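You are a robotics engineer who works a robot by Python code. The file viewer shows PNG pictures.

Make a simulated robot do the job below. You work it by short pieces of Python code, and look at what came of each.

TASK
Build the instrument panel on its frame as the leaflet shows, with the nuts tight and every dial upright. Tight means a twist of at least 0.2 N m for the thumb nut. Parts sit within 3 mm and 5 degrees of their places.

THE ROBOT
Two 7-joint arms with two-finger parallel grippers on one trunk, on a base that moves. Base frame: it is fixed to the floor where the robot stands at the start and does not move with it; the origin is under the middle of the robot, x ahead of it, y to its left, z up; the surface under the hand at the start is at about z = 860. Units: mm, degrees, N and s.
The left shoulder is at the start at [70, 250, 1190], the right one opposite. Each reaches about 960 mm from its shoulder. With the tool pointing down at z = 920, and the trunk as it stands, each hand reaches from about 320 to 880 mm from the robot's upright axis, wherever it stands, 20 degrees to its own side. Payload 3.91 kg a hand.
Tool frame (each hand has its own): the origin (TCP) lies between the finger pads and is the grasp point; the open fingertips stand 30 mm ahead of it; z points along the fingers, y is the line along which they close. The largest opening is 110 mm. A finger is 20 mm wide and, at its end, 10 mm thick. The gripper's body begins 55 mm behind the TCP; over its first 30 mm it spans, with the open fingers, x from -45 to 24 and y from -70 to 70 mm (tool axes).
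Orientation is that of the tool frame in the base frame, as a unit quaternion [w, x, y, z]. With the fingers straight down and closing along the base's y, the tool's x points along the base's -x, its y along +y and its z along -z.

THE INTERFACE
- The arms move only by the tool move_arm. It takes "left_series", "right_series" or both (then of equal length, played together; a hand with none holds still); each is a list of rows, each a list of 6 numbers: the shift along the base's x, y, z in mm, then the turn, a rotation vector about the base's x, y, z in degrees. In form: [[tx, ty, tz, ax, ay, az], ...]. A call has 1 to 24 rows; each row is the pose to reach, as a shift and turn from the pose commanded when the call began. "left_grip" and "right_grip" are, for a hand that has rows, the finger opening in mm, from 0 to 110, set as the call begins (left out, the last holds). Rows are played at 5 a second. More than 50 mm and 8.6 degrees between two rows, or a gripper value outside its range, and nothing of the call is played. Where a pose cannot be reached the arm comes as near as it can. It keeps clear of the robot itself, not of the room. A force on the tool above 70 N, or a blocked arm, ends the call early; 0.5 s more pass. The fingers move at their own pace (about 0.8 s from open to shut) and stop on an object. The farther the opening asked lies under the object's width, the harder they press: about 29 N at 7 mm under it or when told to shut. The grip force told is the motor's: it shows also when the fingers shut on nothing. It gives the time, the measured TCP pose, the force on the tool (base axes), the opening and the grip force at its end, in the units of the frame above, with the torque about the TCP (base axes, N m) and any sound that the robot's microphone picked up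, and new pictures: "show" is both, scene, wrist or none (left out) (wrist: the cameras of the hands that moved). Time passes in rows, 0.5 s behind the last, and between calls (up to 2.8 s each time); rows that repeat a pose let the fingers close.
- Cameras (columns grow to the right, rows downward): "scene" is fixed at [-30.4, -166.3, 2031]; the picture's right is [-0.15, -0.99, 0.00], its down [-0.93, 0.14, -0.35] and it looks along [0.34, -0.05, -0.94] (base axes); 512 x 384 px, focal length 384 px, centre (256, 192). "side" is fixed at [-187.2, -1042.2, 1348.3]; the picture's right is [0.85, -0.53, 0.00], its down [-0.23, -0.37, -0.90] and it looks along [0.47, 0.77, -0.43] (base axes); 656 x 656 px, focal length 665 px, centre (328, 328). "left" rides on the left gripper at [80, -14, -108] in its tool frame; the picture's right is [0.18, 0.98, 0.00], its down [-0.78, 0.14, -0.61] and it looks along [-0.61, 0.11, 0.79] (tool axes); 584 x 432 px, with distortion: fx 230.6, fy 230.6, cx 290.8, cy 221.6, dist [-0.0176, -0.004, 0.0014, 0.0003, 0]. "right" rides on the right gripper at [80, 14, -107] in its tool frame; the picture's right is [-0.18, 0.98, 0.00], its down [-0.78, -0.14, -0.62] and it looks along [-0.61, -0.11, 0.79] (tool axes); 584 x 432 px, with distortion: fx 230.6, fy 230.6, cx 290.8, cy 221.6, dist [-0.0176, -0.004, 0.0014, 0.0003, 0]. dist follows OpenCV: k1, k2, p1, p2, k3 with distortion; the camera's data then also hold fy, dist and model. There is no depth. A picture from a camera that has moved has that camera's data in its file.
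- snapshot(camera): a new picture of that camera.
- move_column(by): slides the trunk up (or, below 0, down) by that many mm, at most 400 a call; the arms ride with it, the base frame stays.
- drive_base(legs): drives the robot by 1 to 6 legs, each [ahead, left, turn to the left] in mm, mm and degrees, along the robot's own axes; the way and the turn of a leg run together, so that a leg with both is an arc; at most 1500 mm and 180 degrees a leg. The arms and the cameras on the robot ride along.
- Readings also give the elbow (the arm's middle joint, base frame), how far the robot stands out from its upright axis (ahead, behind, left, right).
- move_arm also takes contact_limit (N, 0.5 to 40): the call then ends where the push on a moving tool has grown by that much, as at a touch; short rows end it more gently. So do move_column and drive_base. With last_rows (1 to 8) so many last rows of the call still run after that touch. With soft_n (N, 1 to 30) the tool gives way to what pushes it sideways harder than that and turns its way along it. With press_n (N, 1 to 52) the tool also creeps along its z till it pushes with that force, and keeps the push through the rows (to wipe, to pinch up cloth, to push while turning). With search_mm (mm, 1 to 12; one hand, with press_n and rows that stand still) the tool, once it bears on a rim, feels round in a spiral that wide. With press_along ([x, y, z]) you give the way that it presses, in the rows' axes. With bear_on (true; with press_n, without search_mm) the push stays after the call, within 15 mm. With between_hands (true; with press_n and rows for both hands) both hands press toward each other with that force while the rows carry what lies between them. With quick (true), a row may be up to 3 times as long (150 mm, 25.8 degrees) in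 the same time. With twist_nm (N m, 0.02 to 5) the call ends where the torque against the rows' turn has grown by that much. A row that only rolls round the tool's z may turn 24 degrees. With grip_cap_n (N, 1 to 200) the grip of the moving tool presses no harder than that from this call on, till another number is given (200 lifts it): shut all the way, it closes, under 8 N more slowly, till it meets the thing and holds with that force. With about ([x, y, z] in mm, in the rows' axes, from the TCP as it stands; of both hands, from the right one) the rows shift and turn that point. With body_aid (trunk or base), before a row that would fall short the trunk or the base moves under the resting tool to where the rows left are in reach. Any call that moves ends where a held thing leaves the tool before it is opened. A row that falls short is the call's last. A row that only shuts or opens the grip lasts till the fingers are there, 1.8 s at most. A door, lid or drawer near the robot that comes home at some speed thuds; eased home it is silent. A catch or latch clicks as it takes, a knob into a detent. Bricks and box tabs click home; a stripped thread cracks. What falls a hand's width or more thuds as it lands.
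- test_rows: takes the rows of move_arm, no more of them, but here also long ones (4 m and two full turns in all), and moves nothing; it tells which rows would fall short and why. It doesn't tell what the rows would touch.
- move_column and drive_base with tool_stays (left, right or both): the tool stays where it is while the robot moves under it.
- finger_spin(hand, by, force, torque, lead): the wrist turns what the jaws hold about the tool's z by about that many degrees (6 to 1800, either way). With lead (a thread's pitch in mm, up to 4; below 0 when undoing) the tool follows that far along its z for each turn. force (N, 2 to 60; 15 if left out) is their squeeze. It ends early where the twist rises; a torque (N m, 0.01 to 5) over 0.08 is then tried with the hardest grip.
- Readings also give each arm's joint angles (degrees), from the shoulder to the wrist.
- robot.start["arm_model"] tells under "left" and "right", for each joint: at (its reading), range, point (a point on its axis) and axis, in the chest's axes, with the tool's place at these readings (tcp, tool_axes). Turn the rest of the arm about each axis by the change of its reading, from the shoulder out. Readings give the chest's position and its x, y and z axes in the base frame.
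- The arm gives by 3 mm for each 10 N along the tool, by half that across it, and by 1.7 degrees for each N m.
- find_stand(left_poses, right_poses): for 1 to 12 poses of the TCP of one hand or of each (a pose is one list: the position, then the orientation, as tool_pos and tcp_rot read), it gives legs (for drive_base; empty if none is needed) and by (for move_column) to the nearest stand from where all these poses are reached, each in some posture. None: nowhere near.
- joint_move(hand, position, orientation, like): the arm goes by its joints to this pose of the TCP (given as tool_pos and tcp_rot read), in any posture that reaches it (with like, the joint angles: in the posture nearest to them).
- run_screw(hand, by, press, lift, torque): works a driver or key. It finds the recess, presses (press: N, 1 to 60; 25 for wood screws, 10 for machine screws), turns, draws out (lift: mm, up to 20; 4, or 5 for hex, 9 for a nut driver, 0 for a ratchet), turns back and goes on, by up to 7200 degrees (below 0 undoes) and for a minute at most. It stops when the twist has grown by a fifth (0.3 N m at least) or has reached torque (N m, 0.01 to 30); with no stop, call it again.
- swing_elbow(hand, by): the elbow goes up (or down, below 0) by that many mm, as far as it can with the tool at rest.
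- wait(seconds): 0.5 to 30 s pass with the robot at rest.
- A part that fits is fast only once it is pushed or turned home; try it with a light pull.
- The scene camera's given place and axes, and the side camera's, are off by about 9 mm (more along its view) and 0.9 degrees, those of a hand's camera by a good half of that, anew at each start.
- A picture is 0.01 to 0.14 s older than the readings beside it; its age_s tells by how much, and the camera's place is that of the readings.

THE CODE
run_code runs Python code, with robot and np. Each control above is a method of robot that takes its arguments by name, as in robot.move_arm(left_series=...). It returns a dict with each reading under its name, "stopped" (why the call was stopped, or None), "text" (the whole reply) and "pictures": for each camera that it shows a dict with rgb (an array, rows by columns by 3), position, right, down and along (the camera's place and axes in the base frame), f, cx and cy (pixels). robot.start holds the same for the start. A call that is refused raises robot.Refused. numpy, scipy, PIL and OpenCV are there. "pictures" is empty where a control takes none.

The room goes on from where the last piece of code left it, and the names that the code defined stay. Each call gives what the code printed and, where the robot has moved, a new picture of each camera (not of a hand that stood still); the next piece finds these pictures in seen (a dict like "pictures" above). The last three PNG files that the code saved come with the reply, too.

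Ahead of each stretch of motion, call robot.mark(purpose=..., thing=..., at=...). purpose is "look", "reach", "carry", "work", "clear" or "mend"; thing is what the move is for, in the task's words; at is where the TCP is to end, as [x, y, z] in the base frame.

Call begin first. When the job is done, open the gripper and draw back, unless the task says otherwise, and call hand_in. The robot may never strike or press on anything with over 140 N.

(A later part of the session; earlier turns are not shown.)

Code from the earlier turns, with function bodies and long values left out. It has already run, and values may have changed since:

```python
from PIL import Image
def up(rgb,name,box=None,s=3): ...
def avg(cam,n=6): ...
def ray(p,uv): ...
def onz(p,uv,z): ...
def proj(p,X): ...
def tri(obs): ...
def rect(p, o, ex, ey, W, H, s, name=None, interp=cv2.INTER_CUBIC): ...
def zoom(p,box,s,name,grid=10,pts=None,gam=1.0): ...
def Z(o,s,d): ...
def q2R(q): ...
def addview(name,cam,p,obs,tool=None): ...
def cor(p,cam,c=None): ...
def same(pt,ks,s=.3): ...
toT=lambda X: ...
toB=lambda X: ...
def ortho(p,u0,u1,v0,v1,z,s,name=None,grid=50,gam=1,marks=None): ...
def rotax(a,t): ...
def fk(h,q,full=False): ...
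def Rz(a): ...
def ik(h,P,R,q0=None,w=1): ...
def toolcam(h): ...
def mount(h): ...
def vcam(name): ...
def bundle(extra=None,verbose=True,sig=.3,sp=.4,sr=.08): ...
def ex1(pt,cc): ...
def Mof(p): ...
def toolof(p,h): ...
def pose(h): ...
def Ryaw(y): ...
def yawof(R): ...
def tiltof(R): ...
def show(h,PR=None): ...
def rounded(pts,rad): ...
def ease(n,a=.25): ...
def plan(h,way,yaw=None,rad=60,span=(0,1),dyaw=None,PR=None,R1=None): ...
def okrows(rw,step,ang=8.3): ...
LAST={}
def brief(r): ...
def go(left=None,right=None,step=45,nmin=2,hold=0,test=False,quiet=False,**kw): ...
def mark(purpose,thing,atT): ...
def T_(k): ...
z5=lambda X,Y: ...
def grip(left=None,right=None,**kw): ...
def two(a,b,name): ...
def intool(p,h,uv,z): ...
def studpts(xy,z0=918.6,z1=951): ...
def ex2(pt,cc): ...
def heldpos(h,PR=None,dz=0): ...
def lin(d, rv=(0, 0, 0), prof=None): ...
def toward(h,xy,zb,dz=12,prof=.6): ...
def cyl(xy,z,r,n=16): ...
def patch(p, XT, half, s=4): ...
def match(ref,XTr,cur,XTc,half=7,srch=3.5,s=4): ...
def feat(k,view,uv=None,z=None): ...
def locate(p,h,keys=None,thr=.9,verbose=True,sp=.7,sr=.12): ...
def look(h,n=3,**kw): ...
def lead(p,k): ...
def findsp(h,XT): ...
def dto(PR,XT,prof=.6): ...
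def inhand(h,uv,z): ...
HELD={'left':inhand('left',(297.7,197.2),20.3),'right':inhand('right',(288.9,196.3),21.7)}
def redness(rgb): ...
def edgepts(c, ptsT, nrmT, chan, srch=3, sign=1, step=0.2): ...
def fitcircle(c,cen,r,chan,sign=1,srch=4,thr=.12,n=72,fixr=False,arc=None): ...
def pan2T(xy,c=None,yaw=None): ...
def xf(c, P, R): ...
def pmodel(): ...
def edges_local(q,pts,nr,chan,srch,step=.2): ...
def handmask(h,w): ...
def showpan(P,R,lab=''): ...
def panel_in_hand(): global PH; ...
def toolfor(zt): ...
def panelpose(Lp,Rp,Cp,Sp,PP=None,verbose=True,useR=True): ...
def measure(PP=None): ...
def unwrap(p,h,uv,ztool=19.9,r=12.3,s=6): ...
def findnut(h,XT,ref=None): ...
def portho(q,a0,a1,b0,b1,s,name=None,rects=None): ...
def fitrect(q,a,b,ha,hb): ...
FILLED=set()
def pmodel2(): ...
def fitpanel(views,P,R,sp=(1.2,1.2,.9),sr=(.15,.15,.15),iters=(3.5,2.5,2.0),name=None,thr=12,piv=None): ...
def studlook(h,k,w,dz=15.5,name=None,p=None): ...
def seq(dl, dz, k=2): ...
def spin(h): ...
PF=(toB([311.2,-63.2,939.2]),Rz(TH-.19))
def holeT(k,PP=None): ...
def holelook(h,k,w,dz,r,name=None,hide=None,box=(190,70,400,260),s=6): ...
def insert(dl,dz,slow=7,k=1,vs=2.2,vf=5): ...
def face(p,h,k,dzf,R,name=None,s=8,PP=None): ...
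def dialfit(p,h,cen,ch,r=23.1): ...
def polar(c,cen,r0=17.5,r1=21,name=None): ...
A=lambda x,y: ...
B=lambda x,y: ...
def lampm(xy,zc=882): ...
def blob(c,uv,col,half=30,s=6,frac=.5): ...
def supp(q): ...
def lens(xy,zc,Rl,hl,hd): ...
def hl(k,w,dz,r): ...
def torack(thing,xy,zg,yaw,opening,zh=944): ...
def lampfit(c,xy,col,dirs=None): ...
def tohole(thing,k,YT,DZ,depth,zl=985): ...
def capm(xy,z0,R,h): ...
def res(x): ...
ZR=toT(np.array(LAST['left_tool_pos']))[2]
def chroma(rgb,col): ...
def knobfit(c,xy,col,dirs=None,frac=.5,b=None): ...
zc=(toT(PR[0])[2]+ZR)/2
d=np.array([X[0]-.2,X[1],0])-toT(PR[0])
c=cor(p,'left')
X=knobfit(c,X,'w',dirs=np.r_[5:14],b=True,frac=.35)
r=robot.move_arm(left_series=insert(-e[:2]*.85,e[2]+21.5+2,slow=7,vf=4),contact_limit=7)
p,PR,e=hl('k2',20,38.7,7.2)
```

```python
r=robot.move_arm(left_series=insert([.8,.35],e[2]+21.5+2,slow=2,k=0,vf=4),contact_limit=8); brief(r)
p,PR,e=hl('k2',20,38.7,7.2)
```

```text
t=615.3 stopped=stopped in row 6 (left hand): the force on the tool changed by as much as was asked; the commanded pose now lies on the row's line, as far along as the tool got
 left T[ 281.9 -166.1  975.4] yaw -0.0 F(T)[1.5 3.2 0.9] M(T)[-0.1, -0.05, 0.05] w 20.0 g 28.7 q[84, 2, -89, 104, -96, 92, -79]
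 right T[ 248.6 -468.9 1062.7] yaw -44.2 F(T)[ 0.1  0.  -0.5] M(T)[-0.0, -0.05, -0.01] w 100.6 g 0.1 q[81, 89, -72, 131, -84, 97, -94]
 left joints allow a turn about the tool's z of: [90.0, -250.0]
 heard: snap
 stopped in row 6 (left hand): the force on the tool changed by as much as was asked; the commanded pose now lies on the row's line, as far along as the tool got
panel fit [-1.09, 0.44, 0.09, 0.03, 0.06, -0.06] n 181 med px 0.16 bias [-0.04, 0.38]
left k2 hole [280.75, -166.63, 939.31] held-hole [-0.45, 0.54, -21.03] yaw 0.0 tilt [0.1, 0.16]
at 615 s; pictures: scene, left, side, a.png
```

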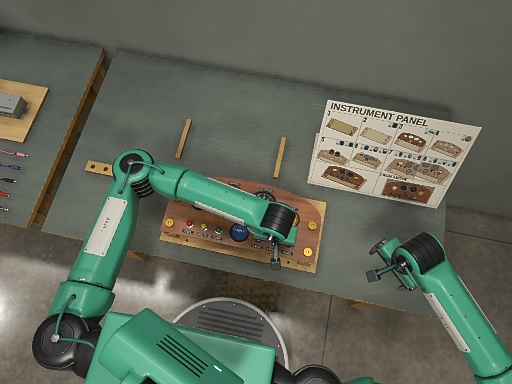

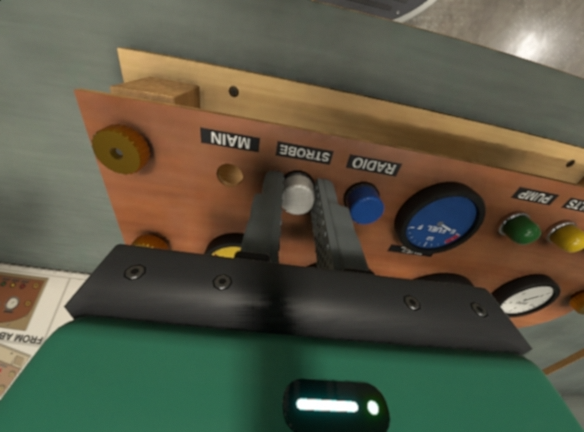

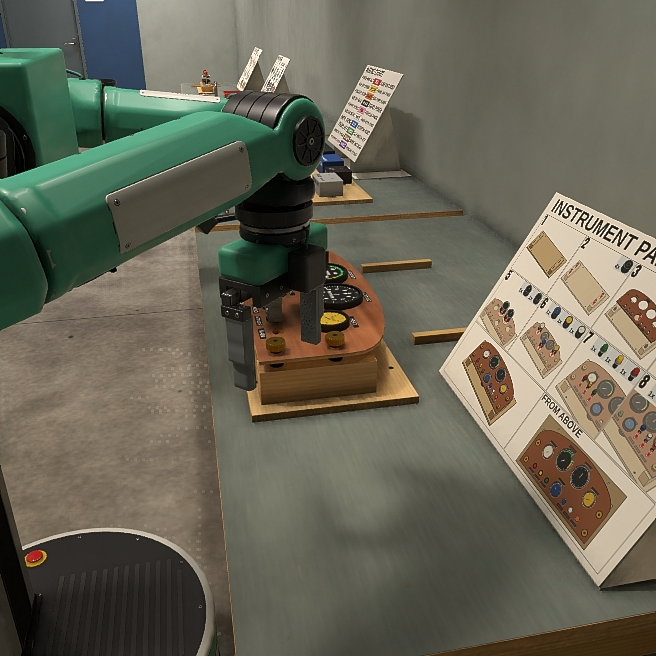

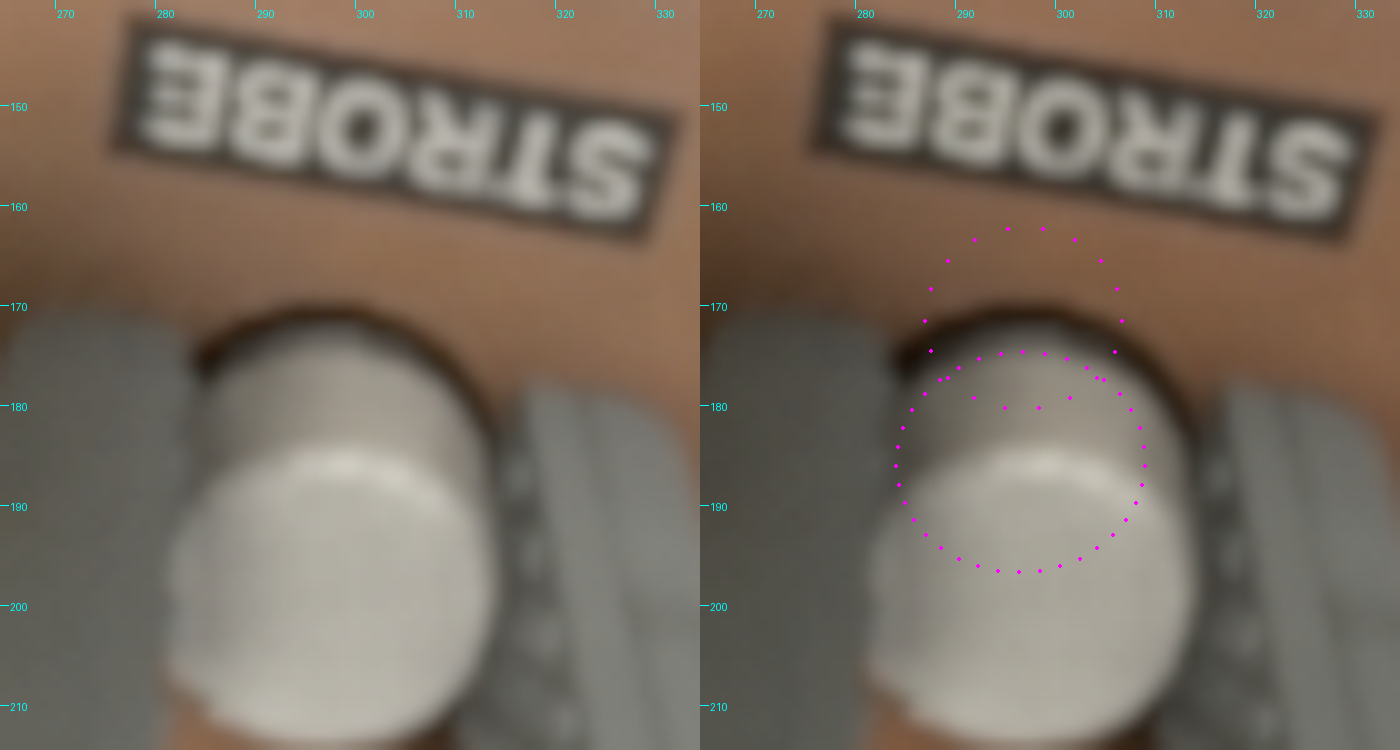

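```python
FILLED.add('k2')
p,c,PR=torack('orange knob',(422.6,288.5),915,0,32,zh=942)
ZR=toT(np.array(LAST['left_tool_pos']))[2]
X=knobfit(c,(422.6,288.5),'o',frac=.6)
```

```text
17 every row is in reach
rows 17
t=620.0 stopped=None
 left T[423.2 287.  942. ] yaw -0.0 F(T)[-0.  -0.8 -0.6] M(T)[-0.02, -0.03, -0.01] w 31.7 g 0.0 q[78, 59, -85, 105, -98, 86, -135]
 right T[ 248.5 -468.  1063.5] yaw -44.2 F(T)[-0.1  0.2 -0.4] M(T)[0.03, 0.0, -0.01] w 100.6 g 0.0 q[81, 90, -72, 131, -84, 97, -94]
 left joints allow a turn about the tool's z of: [30.0, -310.0]
left T [424.89, 286.6, 940.87] yaw -0.00 tilt [-0.04, 0.13]
knob [423.72, 288.55, -0.9] res 0.22
at 620 s; pictures: scene, left, side, b.png
```

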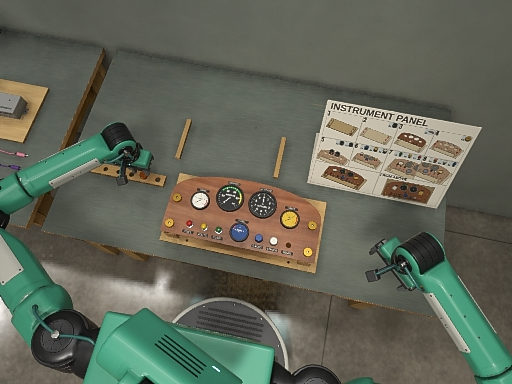

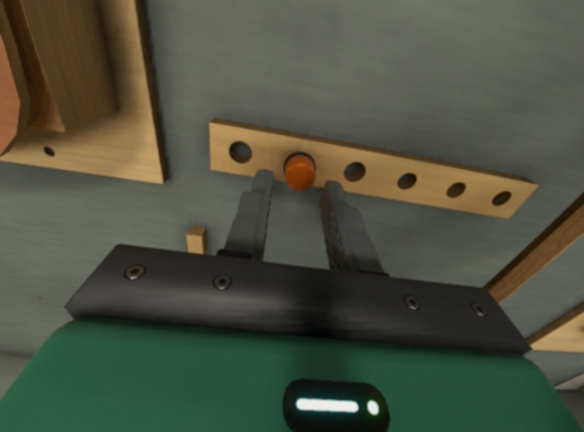

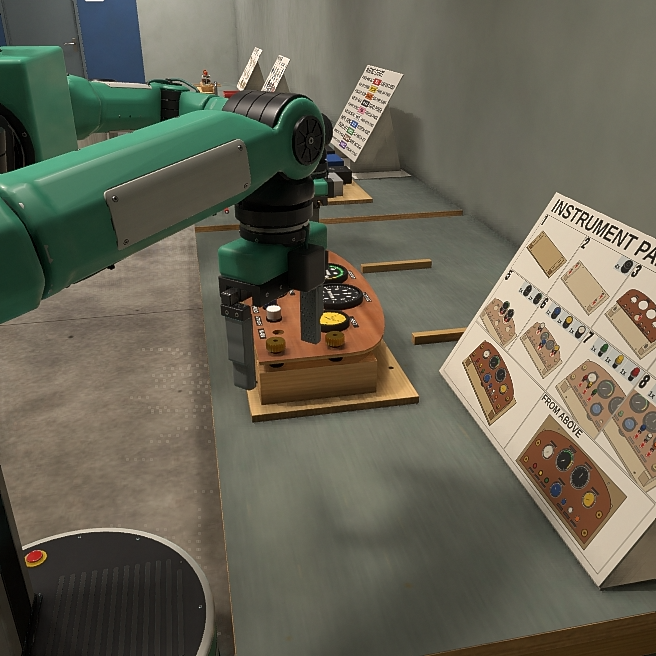

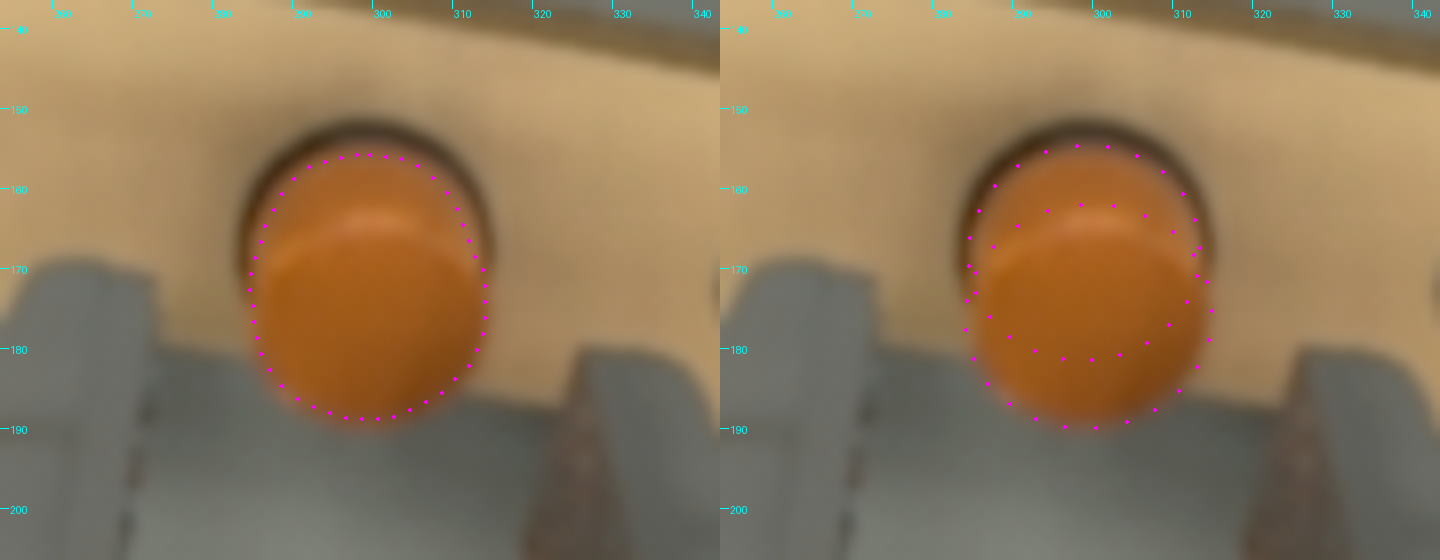

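```python
zc=(toT(PR[0])[2]+ZR)/2
d=np.array([X[0],X[1],0])-toT(PR[0]); d[2]=915.3-zc; print(d)
go(left=lin([d[0]*.6,d[1]*.7,d[2]],prof=.5),nmin=4,step=10,quiet=True)
r=grip(left=0)
p=avg('left',4); c=cor(p,'left'); PR=toolof(p,'left'); show('left',PR); L29=p
X=knobfit(c,X,'o',dirs=np.r_[5:14,23:32],frac=.55)
if 18.8<r['left_width']<20.6:
    HELD['left']=PR[1].T@(toB([X[0],X[1],896.7])-PR[0]); print(HELD['left']); HELD['left'][1]=0
    HELD['left'][0]=np.clip(HELD['left'][0],-3,3)
    tohole('orange knob','k3',0,38.7,21.5,zl=1000)
    p,PR,e=hl('k3',20,38.7,7.2)
```

```text
[ -1.2   2.  -26.1]
t=621.6 stopped=None
 left T[424.  289.8 916.9] yaw -0.0 F(T)[-0.4  0.8  0.1] M(T)[-0.05, 0.01, 0.01] w 19.9 g 29.1 q[76, 59, -86, 104, -99, 84, -135]
 right T[ 248.5 -468.  1063.4] yaw -44.2 F(T)[-0.2 -0.1  0.2] M(T)[-0.03, 0.01, 0.0] w 100.6 g 0.0 q[81, 90, -72, 131, -84, 97, -94]
 left joints allow a turn about the tool's z of: [30.0, -310.0]
left T [422.53, 287.92, 918.9] yaw -0.07 tilt [-0.04, 0.21]
knob [423.11, 287.97, -0.0] res 0.16
[-0.6 -0.  22.2]
19 every row is in reach
rows 19
t=625.8 stopped=None
 left T[ 283.5 -210.2 1012.5] yaw 0.1 F(T)[-0.1  0.5 -0.3] M(T)[-0.03, 0.01, 0.0] w 19.9 g 28.7 q[88, -4, -87, 98, -92, 93, -79]
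 right T[ 248.7 -468.3 1063.3] yaw -44.2 F(T)[ 0.3 -0.2  0.9] M(T)[0.01, 0.0, 0.03] w 100.6 g 0.0 q[82, 89, -71, 131, -84, 98, -93]
 left joints allow a turn about the tool's z of: [90.0, -250.0]
panel fit [-0.22, 0.61, 0.8, 0.1, 0.03, -0.07] n 189 med px 0.14 bias [0.07, 0.33]
left k3 hole [281.46, -210.38, 940.01] held-hole [1.13, 0.61, 12.17] yaw 0.0 tilt [0.04, 0.08]
at 626 s; pictures: scene, left, side, b.png, a.png
```

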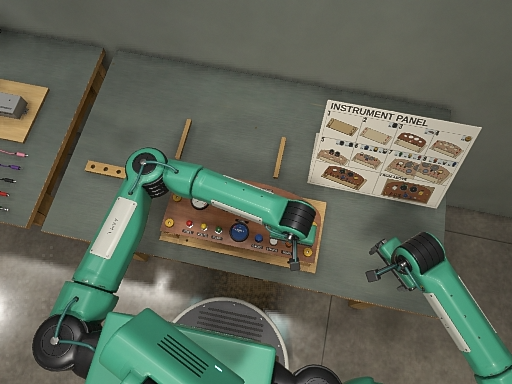

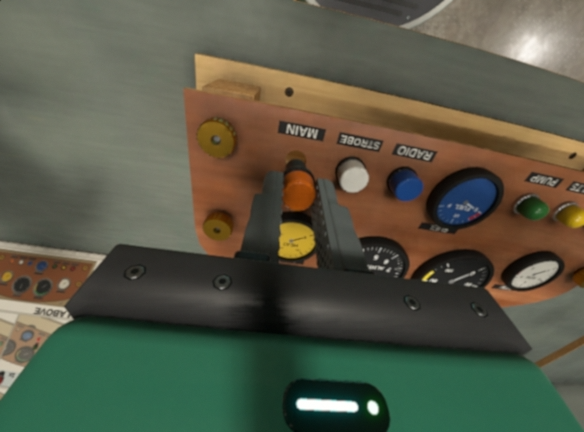

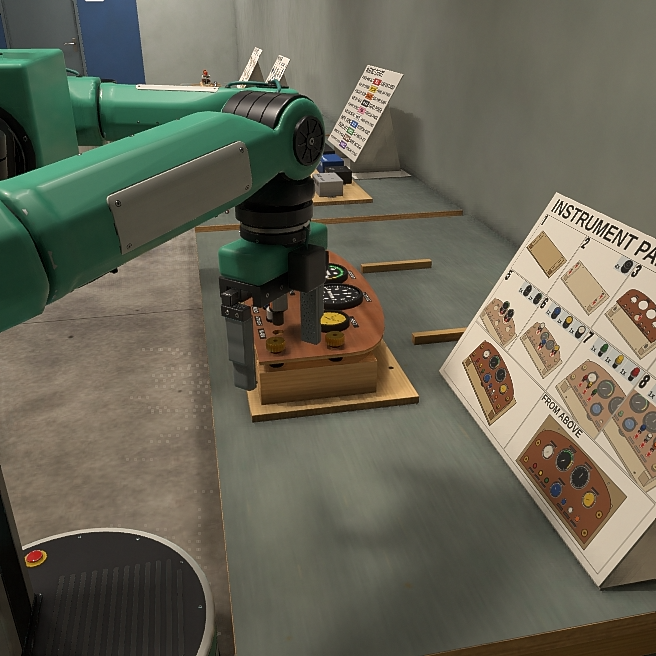

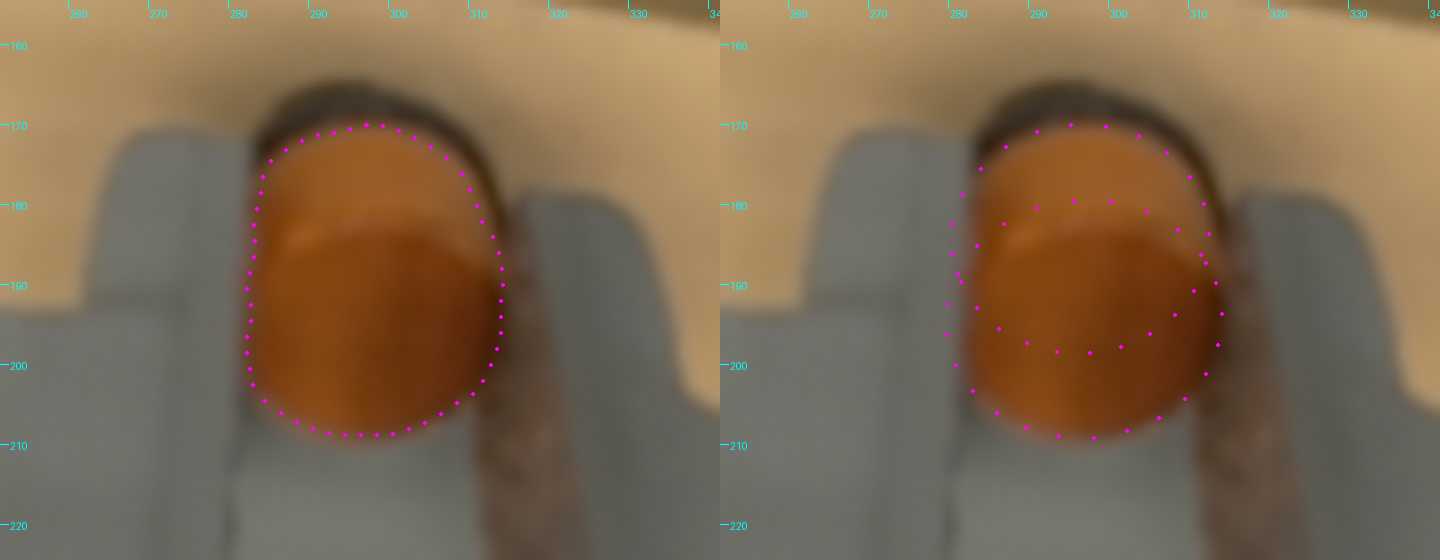

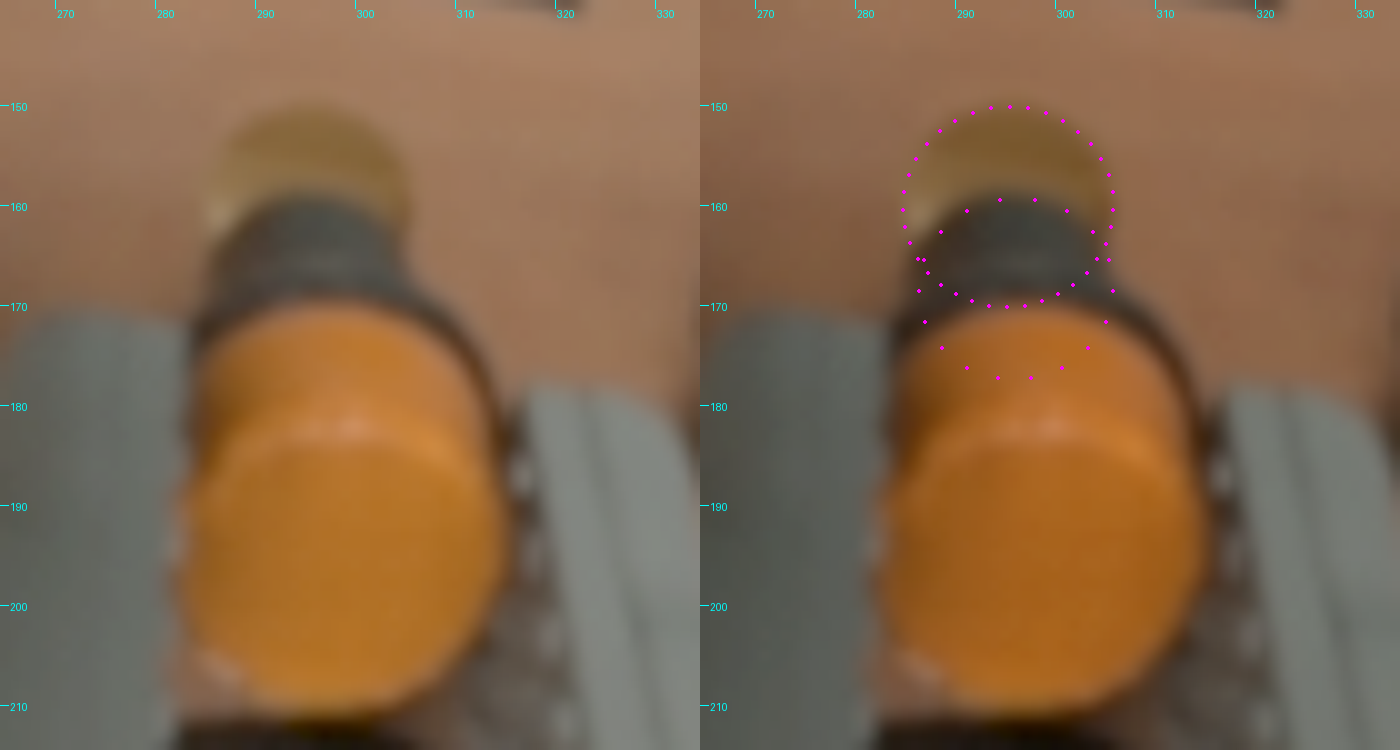

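```python
HELD['left']=np.array([.7,-.55,20.5]); e=e+[-1.3,-.55,1.7]
go(left=lin([-e[0]*.6,-e[1]*.6,-(e[2]-3.8)],prof=.7),nmin=3,step=8,quiet=True)
p,PR,e=hl('k3',20,38.7,7.2)
```

```text
panel fit [0.77, 0.56, -0.27, 0.04, 0.05, 0.02] n 176 med px 0.14 bias [-0.03, 0.36]
left k3 hole [282.44, -210.52, 938.95] held-hole [0.2, 0.41, 4.1] yaw 0.1 tilt [0.03, 0.04]
at 627 s; pictures: scene, left, side, a.png
```

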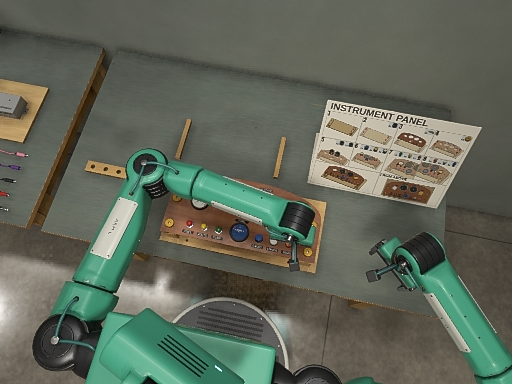

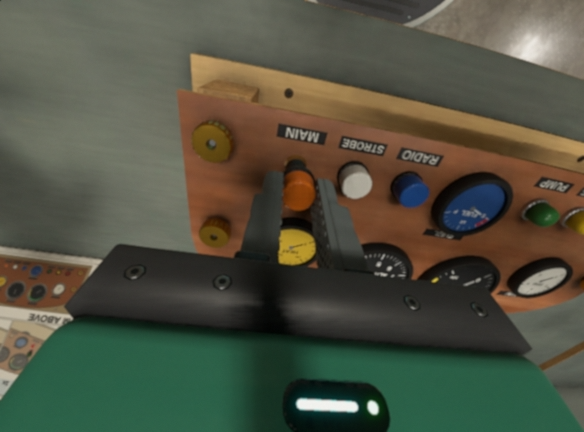

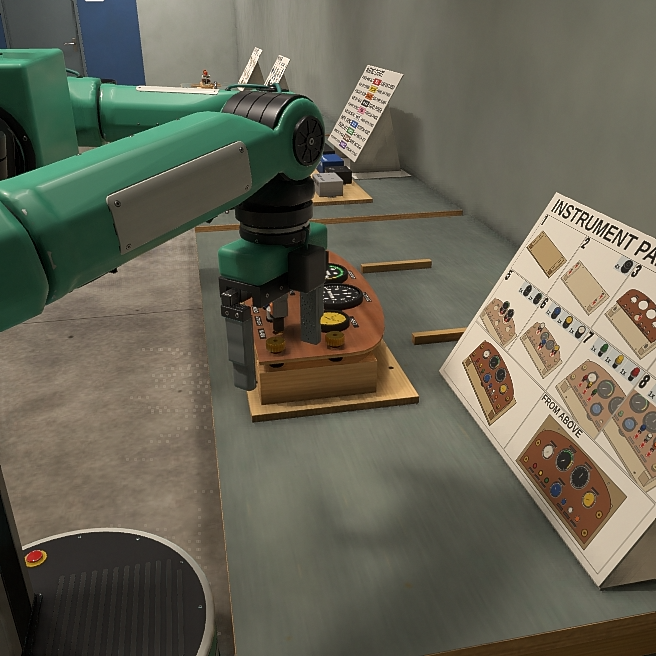

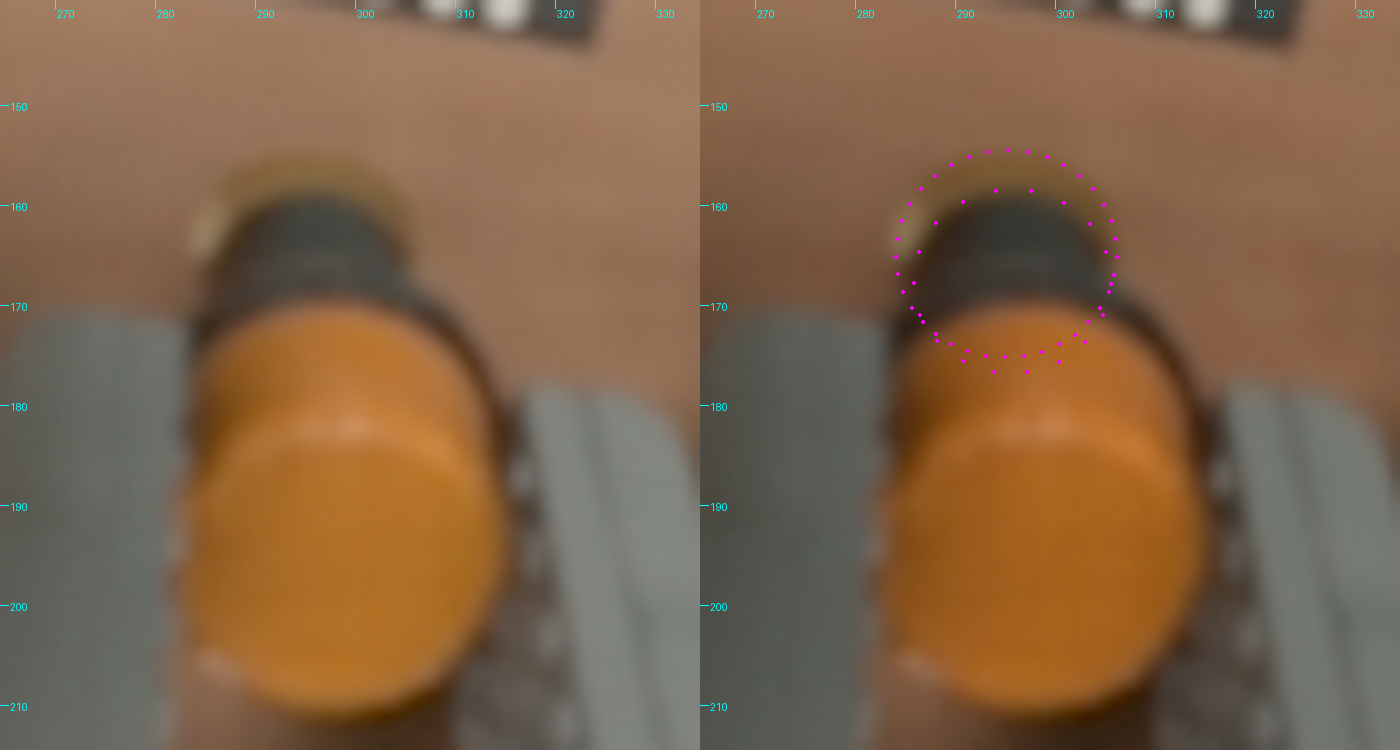

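```python
r=robot.move_arm(left_series=insert(-e[:2]*.7,e[2]+21.5+2,slow=7,vf=4,k=0),contact_limit=8); brief(r)
p,PR,e=hl('k3',20,38.7,7.2)
```

```text
t=629.6 stopped=None
 left T[ 282.6 -210.5  977.7] yaw -0.0 F(T)[-0.7  0.3  5.2] M(T)[0.17, 0.04, 0.02] w 19.8 g 29.4 q[85, -4, -90, 97, -95, 91, -79]
 right T[ 248.1 -468.1 1061.8] yaw -44.2 F(T)[ 0.2  0.8 -0.1] M(T)[-0.01, 0.02, -0.02] w 100.6 g 0.2 q[81, 89, -71, 131, -84, 97, -93]
 left joints allow a turn about the tool's z of: [90.0, -260.0]
 heard: snap
panel fit [-0.81, 0.46, -0.07, 0.08, 0.02, -0.08] n 146 med px 0.14 bias [-0.0, 0.34]
left k3 hole [280.9, -210.58, 939.14] held-hole [-0.65, -0.53, -21.03] yaw -0.0 tilt [-0.03, 0.24]
at 630 s; pictures: scene, left, side, a.png
```

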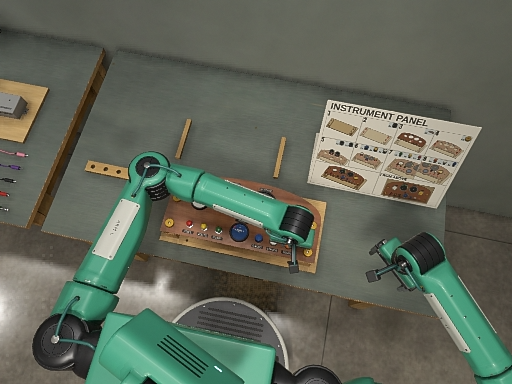

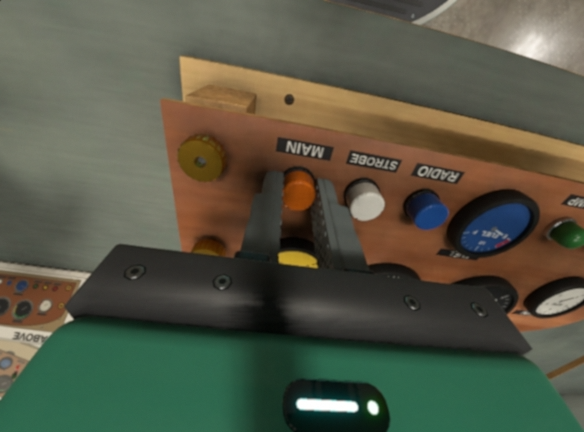

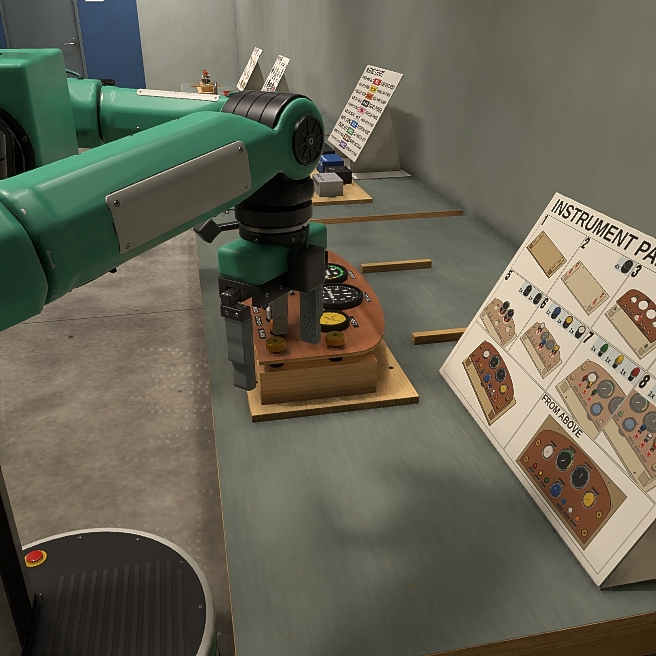

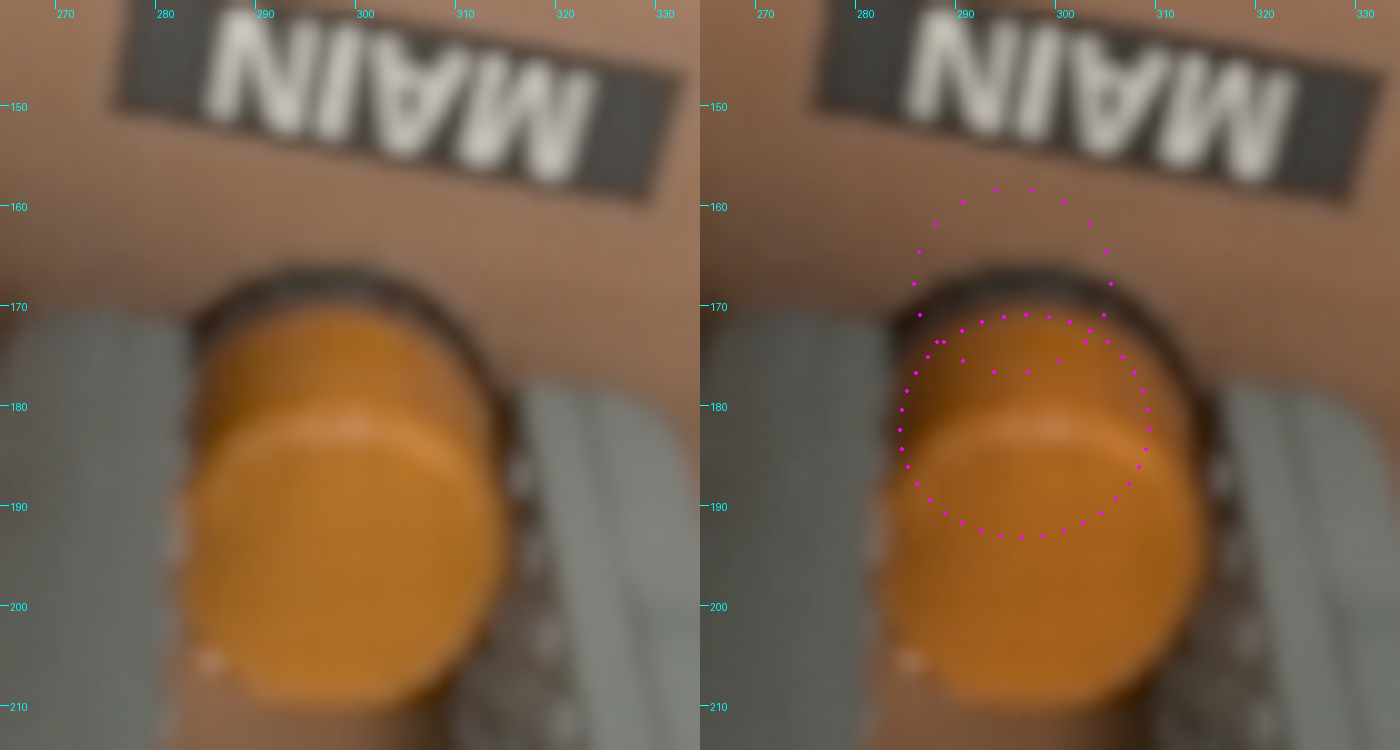

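```python
FILLED.add('k3')
P0=toT(pose('left')[0])
pl=lead(plan('left',[[P0[0],P0[1],1040],[345,-63,1140]],yaw=-10,rad=45,span=(.25,1)),2)
t=go(left=pl,test=True,nmin=6,step=40)
assert 'every row is in reach' in t['text']
mark('clear','instrument panel',[345,-63,1140])
go(left=pl,nmin=6,step=40,left_grip=34)
p=avg('left',8); c=cor(p,'left'); LF=p
ortho(c,215,455,-315,190,950,3,'a.png',grid=50,gam=.8)
```

```text
10 every row is in reach
rows 10
t=632.7 stopped=None
 left T[ 344.6  -63.6 1137.4] yaw -9.5 F(T)[ 0.4 -0.1 -0.1] M(T)[0.05, -0.02, 0.01] w 34.7 g 0.1 q[98, 17, -79, 104, -79, 100, -101]
 right T[ 248.6 -468.5 1061.5] yaw -44.2 F(T)[-0.2  0.7  0.1] M(T)[-0.03, -0.01, 0.0] w 100.6 g 0.2 q[82, 89, -71, 131, -83, 98, -94]
 left joints allow a turn about the tool's z of: [70.0, -320.0]
at 633 s; pictures: scene, left, side, a.png
```

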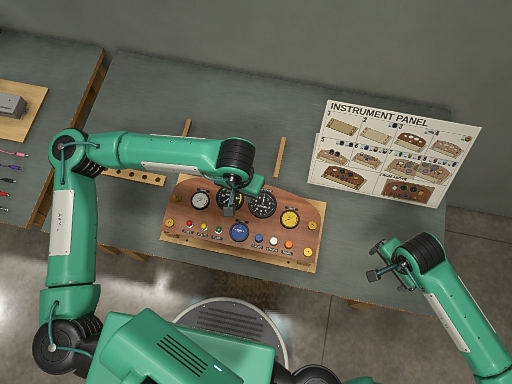

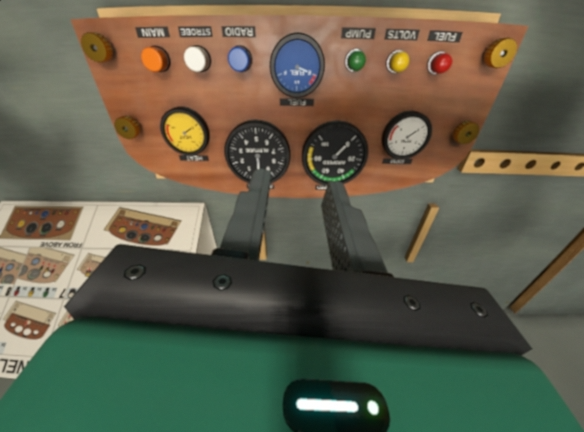

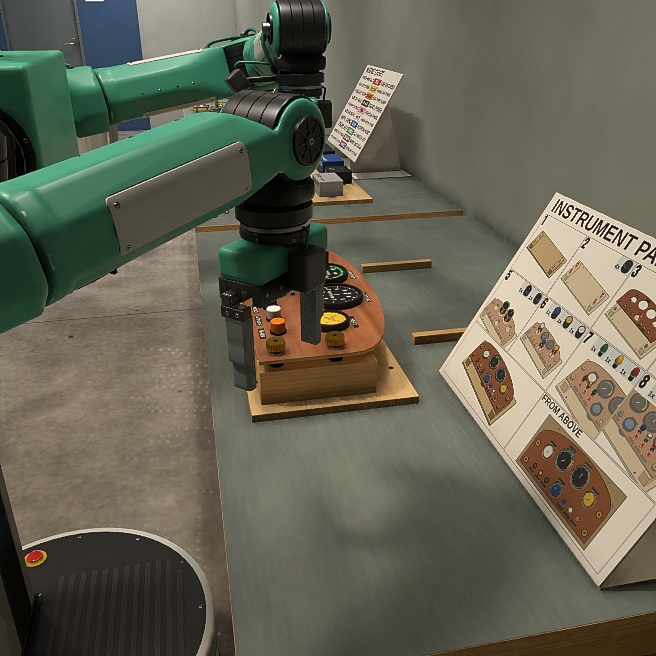

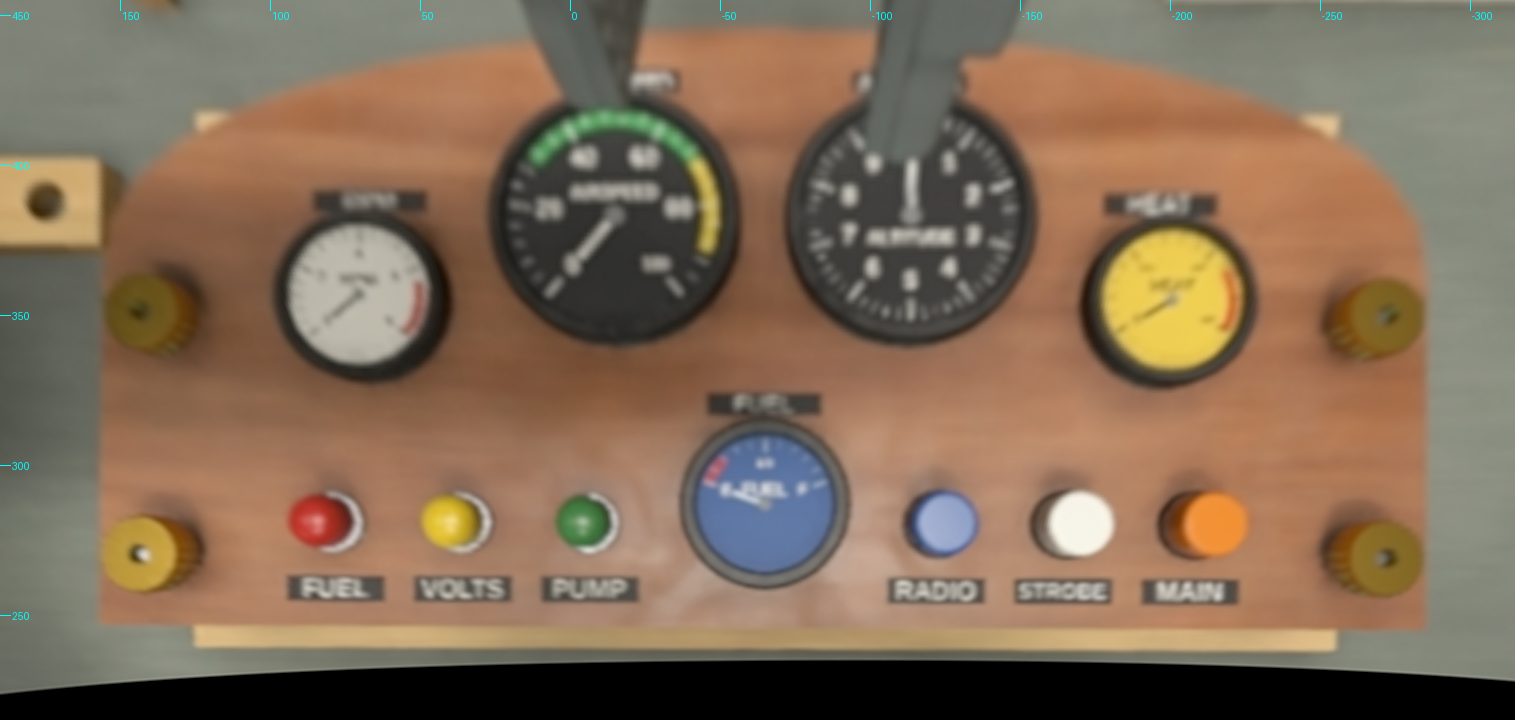

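```python
PP=fitpanel([(c,handmask('left',35))],*PF)
ims=[face(p,'left',k,10.7,48,None,s=6,PP=PP) for k in ('sW','gL','gR','sY','sB')]
W=Image.new('RGB',(576*3,576*2))
for i,m in enumerate(ims): W.paste(m,((i%3)*576,(i//3)*576))
ps=avg('side',8)
src=np.float32([[541,395],[642,467],[601,586],[489,440]])
z=zoom(ps,(505,405,635,560),6,None,0,None).rotate(38,expand=False,resample=Image.BICUBIC); W.paste(z.resize((576,int(576*z.height/z.width))).crop((0,50,576,626)),(1152,576))
W.save('a.png')
for k,i,rr in (('sW',0,(17.5,21)),('sY',0,(17.5,21)),('sB',1,(17.5,21)),('gL',1,(28,33)),('gR',1,(28,33))):
    print(k,polar(c,holeT(k,PP)+[0,0,10.7],*rr)[i])
zoom(ps,(235,240,425,430),6,'b.png',0,None,gam=.8)
```

```text
panel fit [-0.99, -1.28, -0.66, 0.03, 0.09, -0.06] n 367 med px 0.17 bias [-0.09, 0.33]
sW [(5.75, 28), (67.25, 19), (127.0, 32), (226.25, 27), (268.75, 15), (282.0, 11), (297.25, 35), (324.5, 20)]
sY [(40.75, 30), (67.0, 16), (121.5, 33), (239.0, 39), (317.25, 23)]
sB [(2.5, 45), (69.75, 53), (292.0, 57)]
gL [(28.75, 59), (62.0, 31), (86.5, 41), (110.0, 31), (141.5, 95), (218.5, 97), (272.75, 66), (306.5, 39), (330.5, 76)]
gR [(35.75, 87), (73.5, 138), (88.25, 42), (110.25, 96), (146.5, 100), (181.75, 96), (216.5, 112), (250.75, 73), (286.0, 105), (321.75, 90)]
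at 633 s; pictures: a.png, b.png
```

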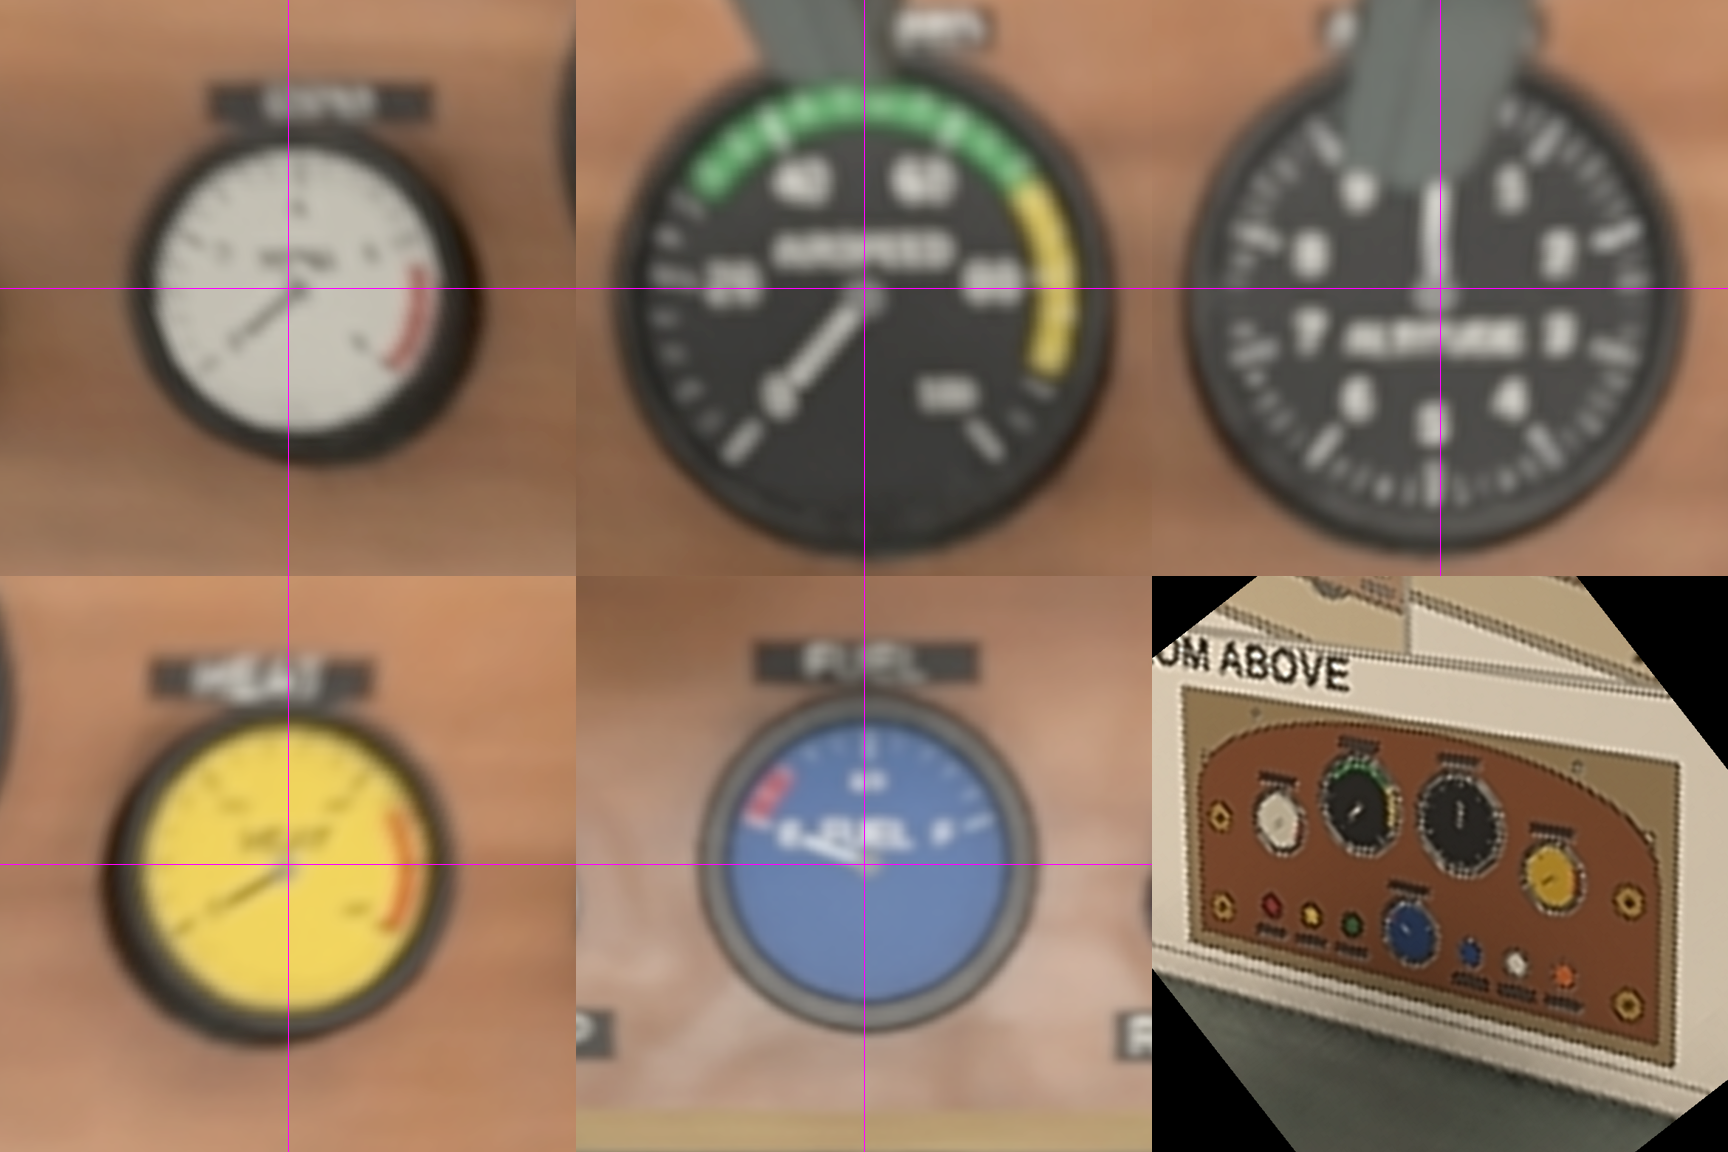

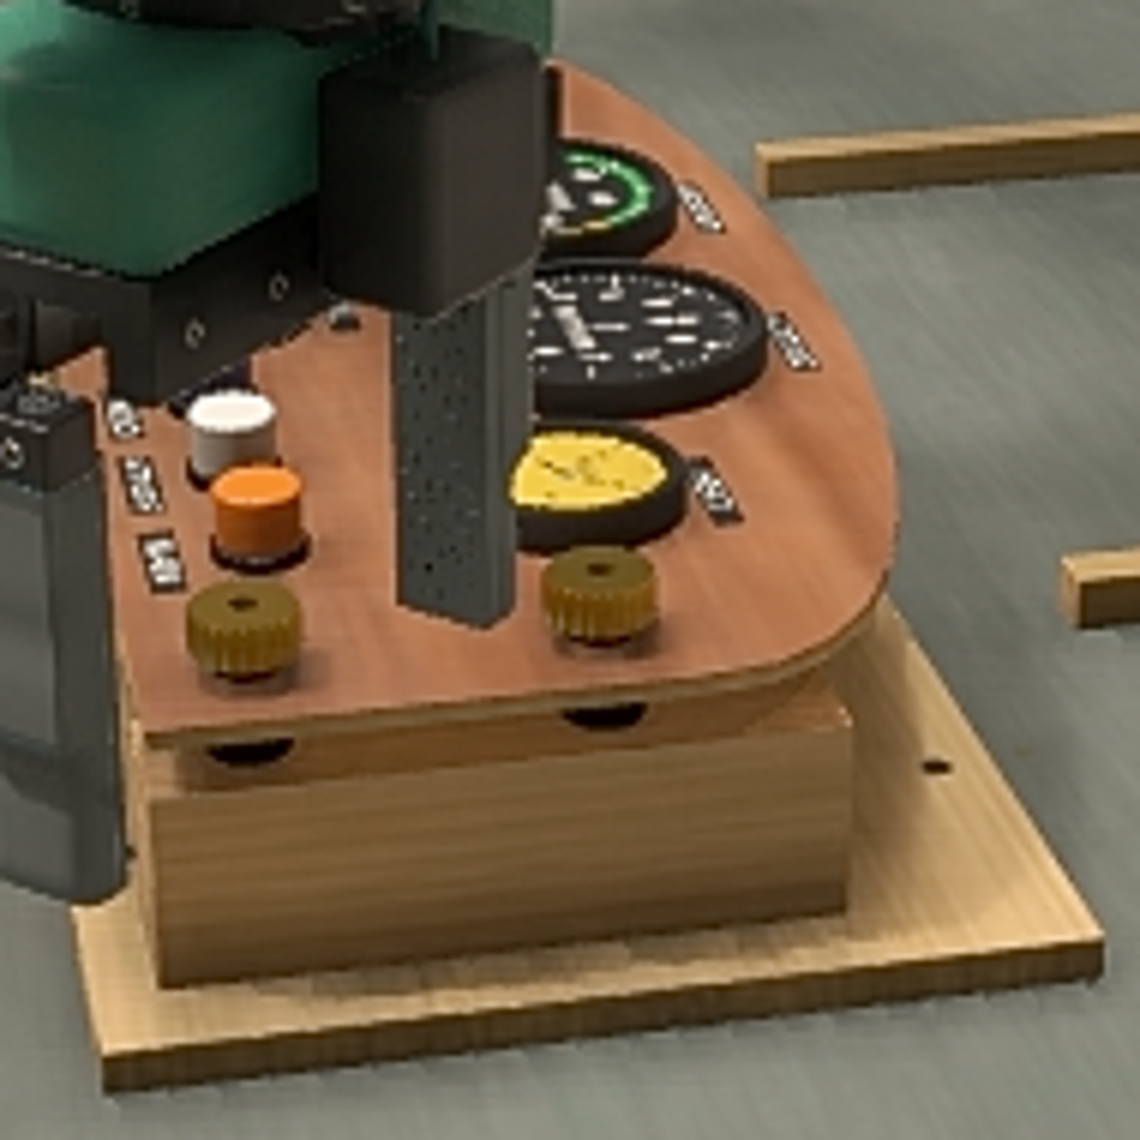

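Request:
hand_in()

```text
Handed in.
```

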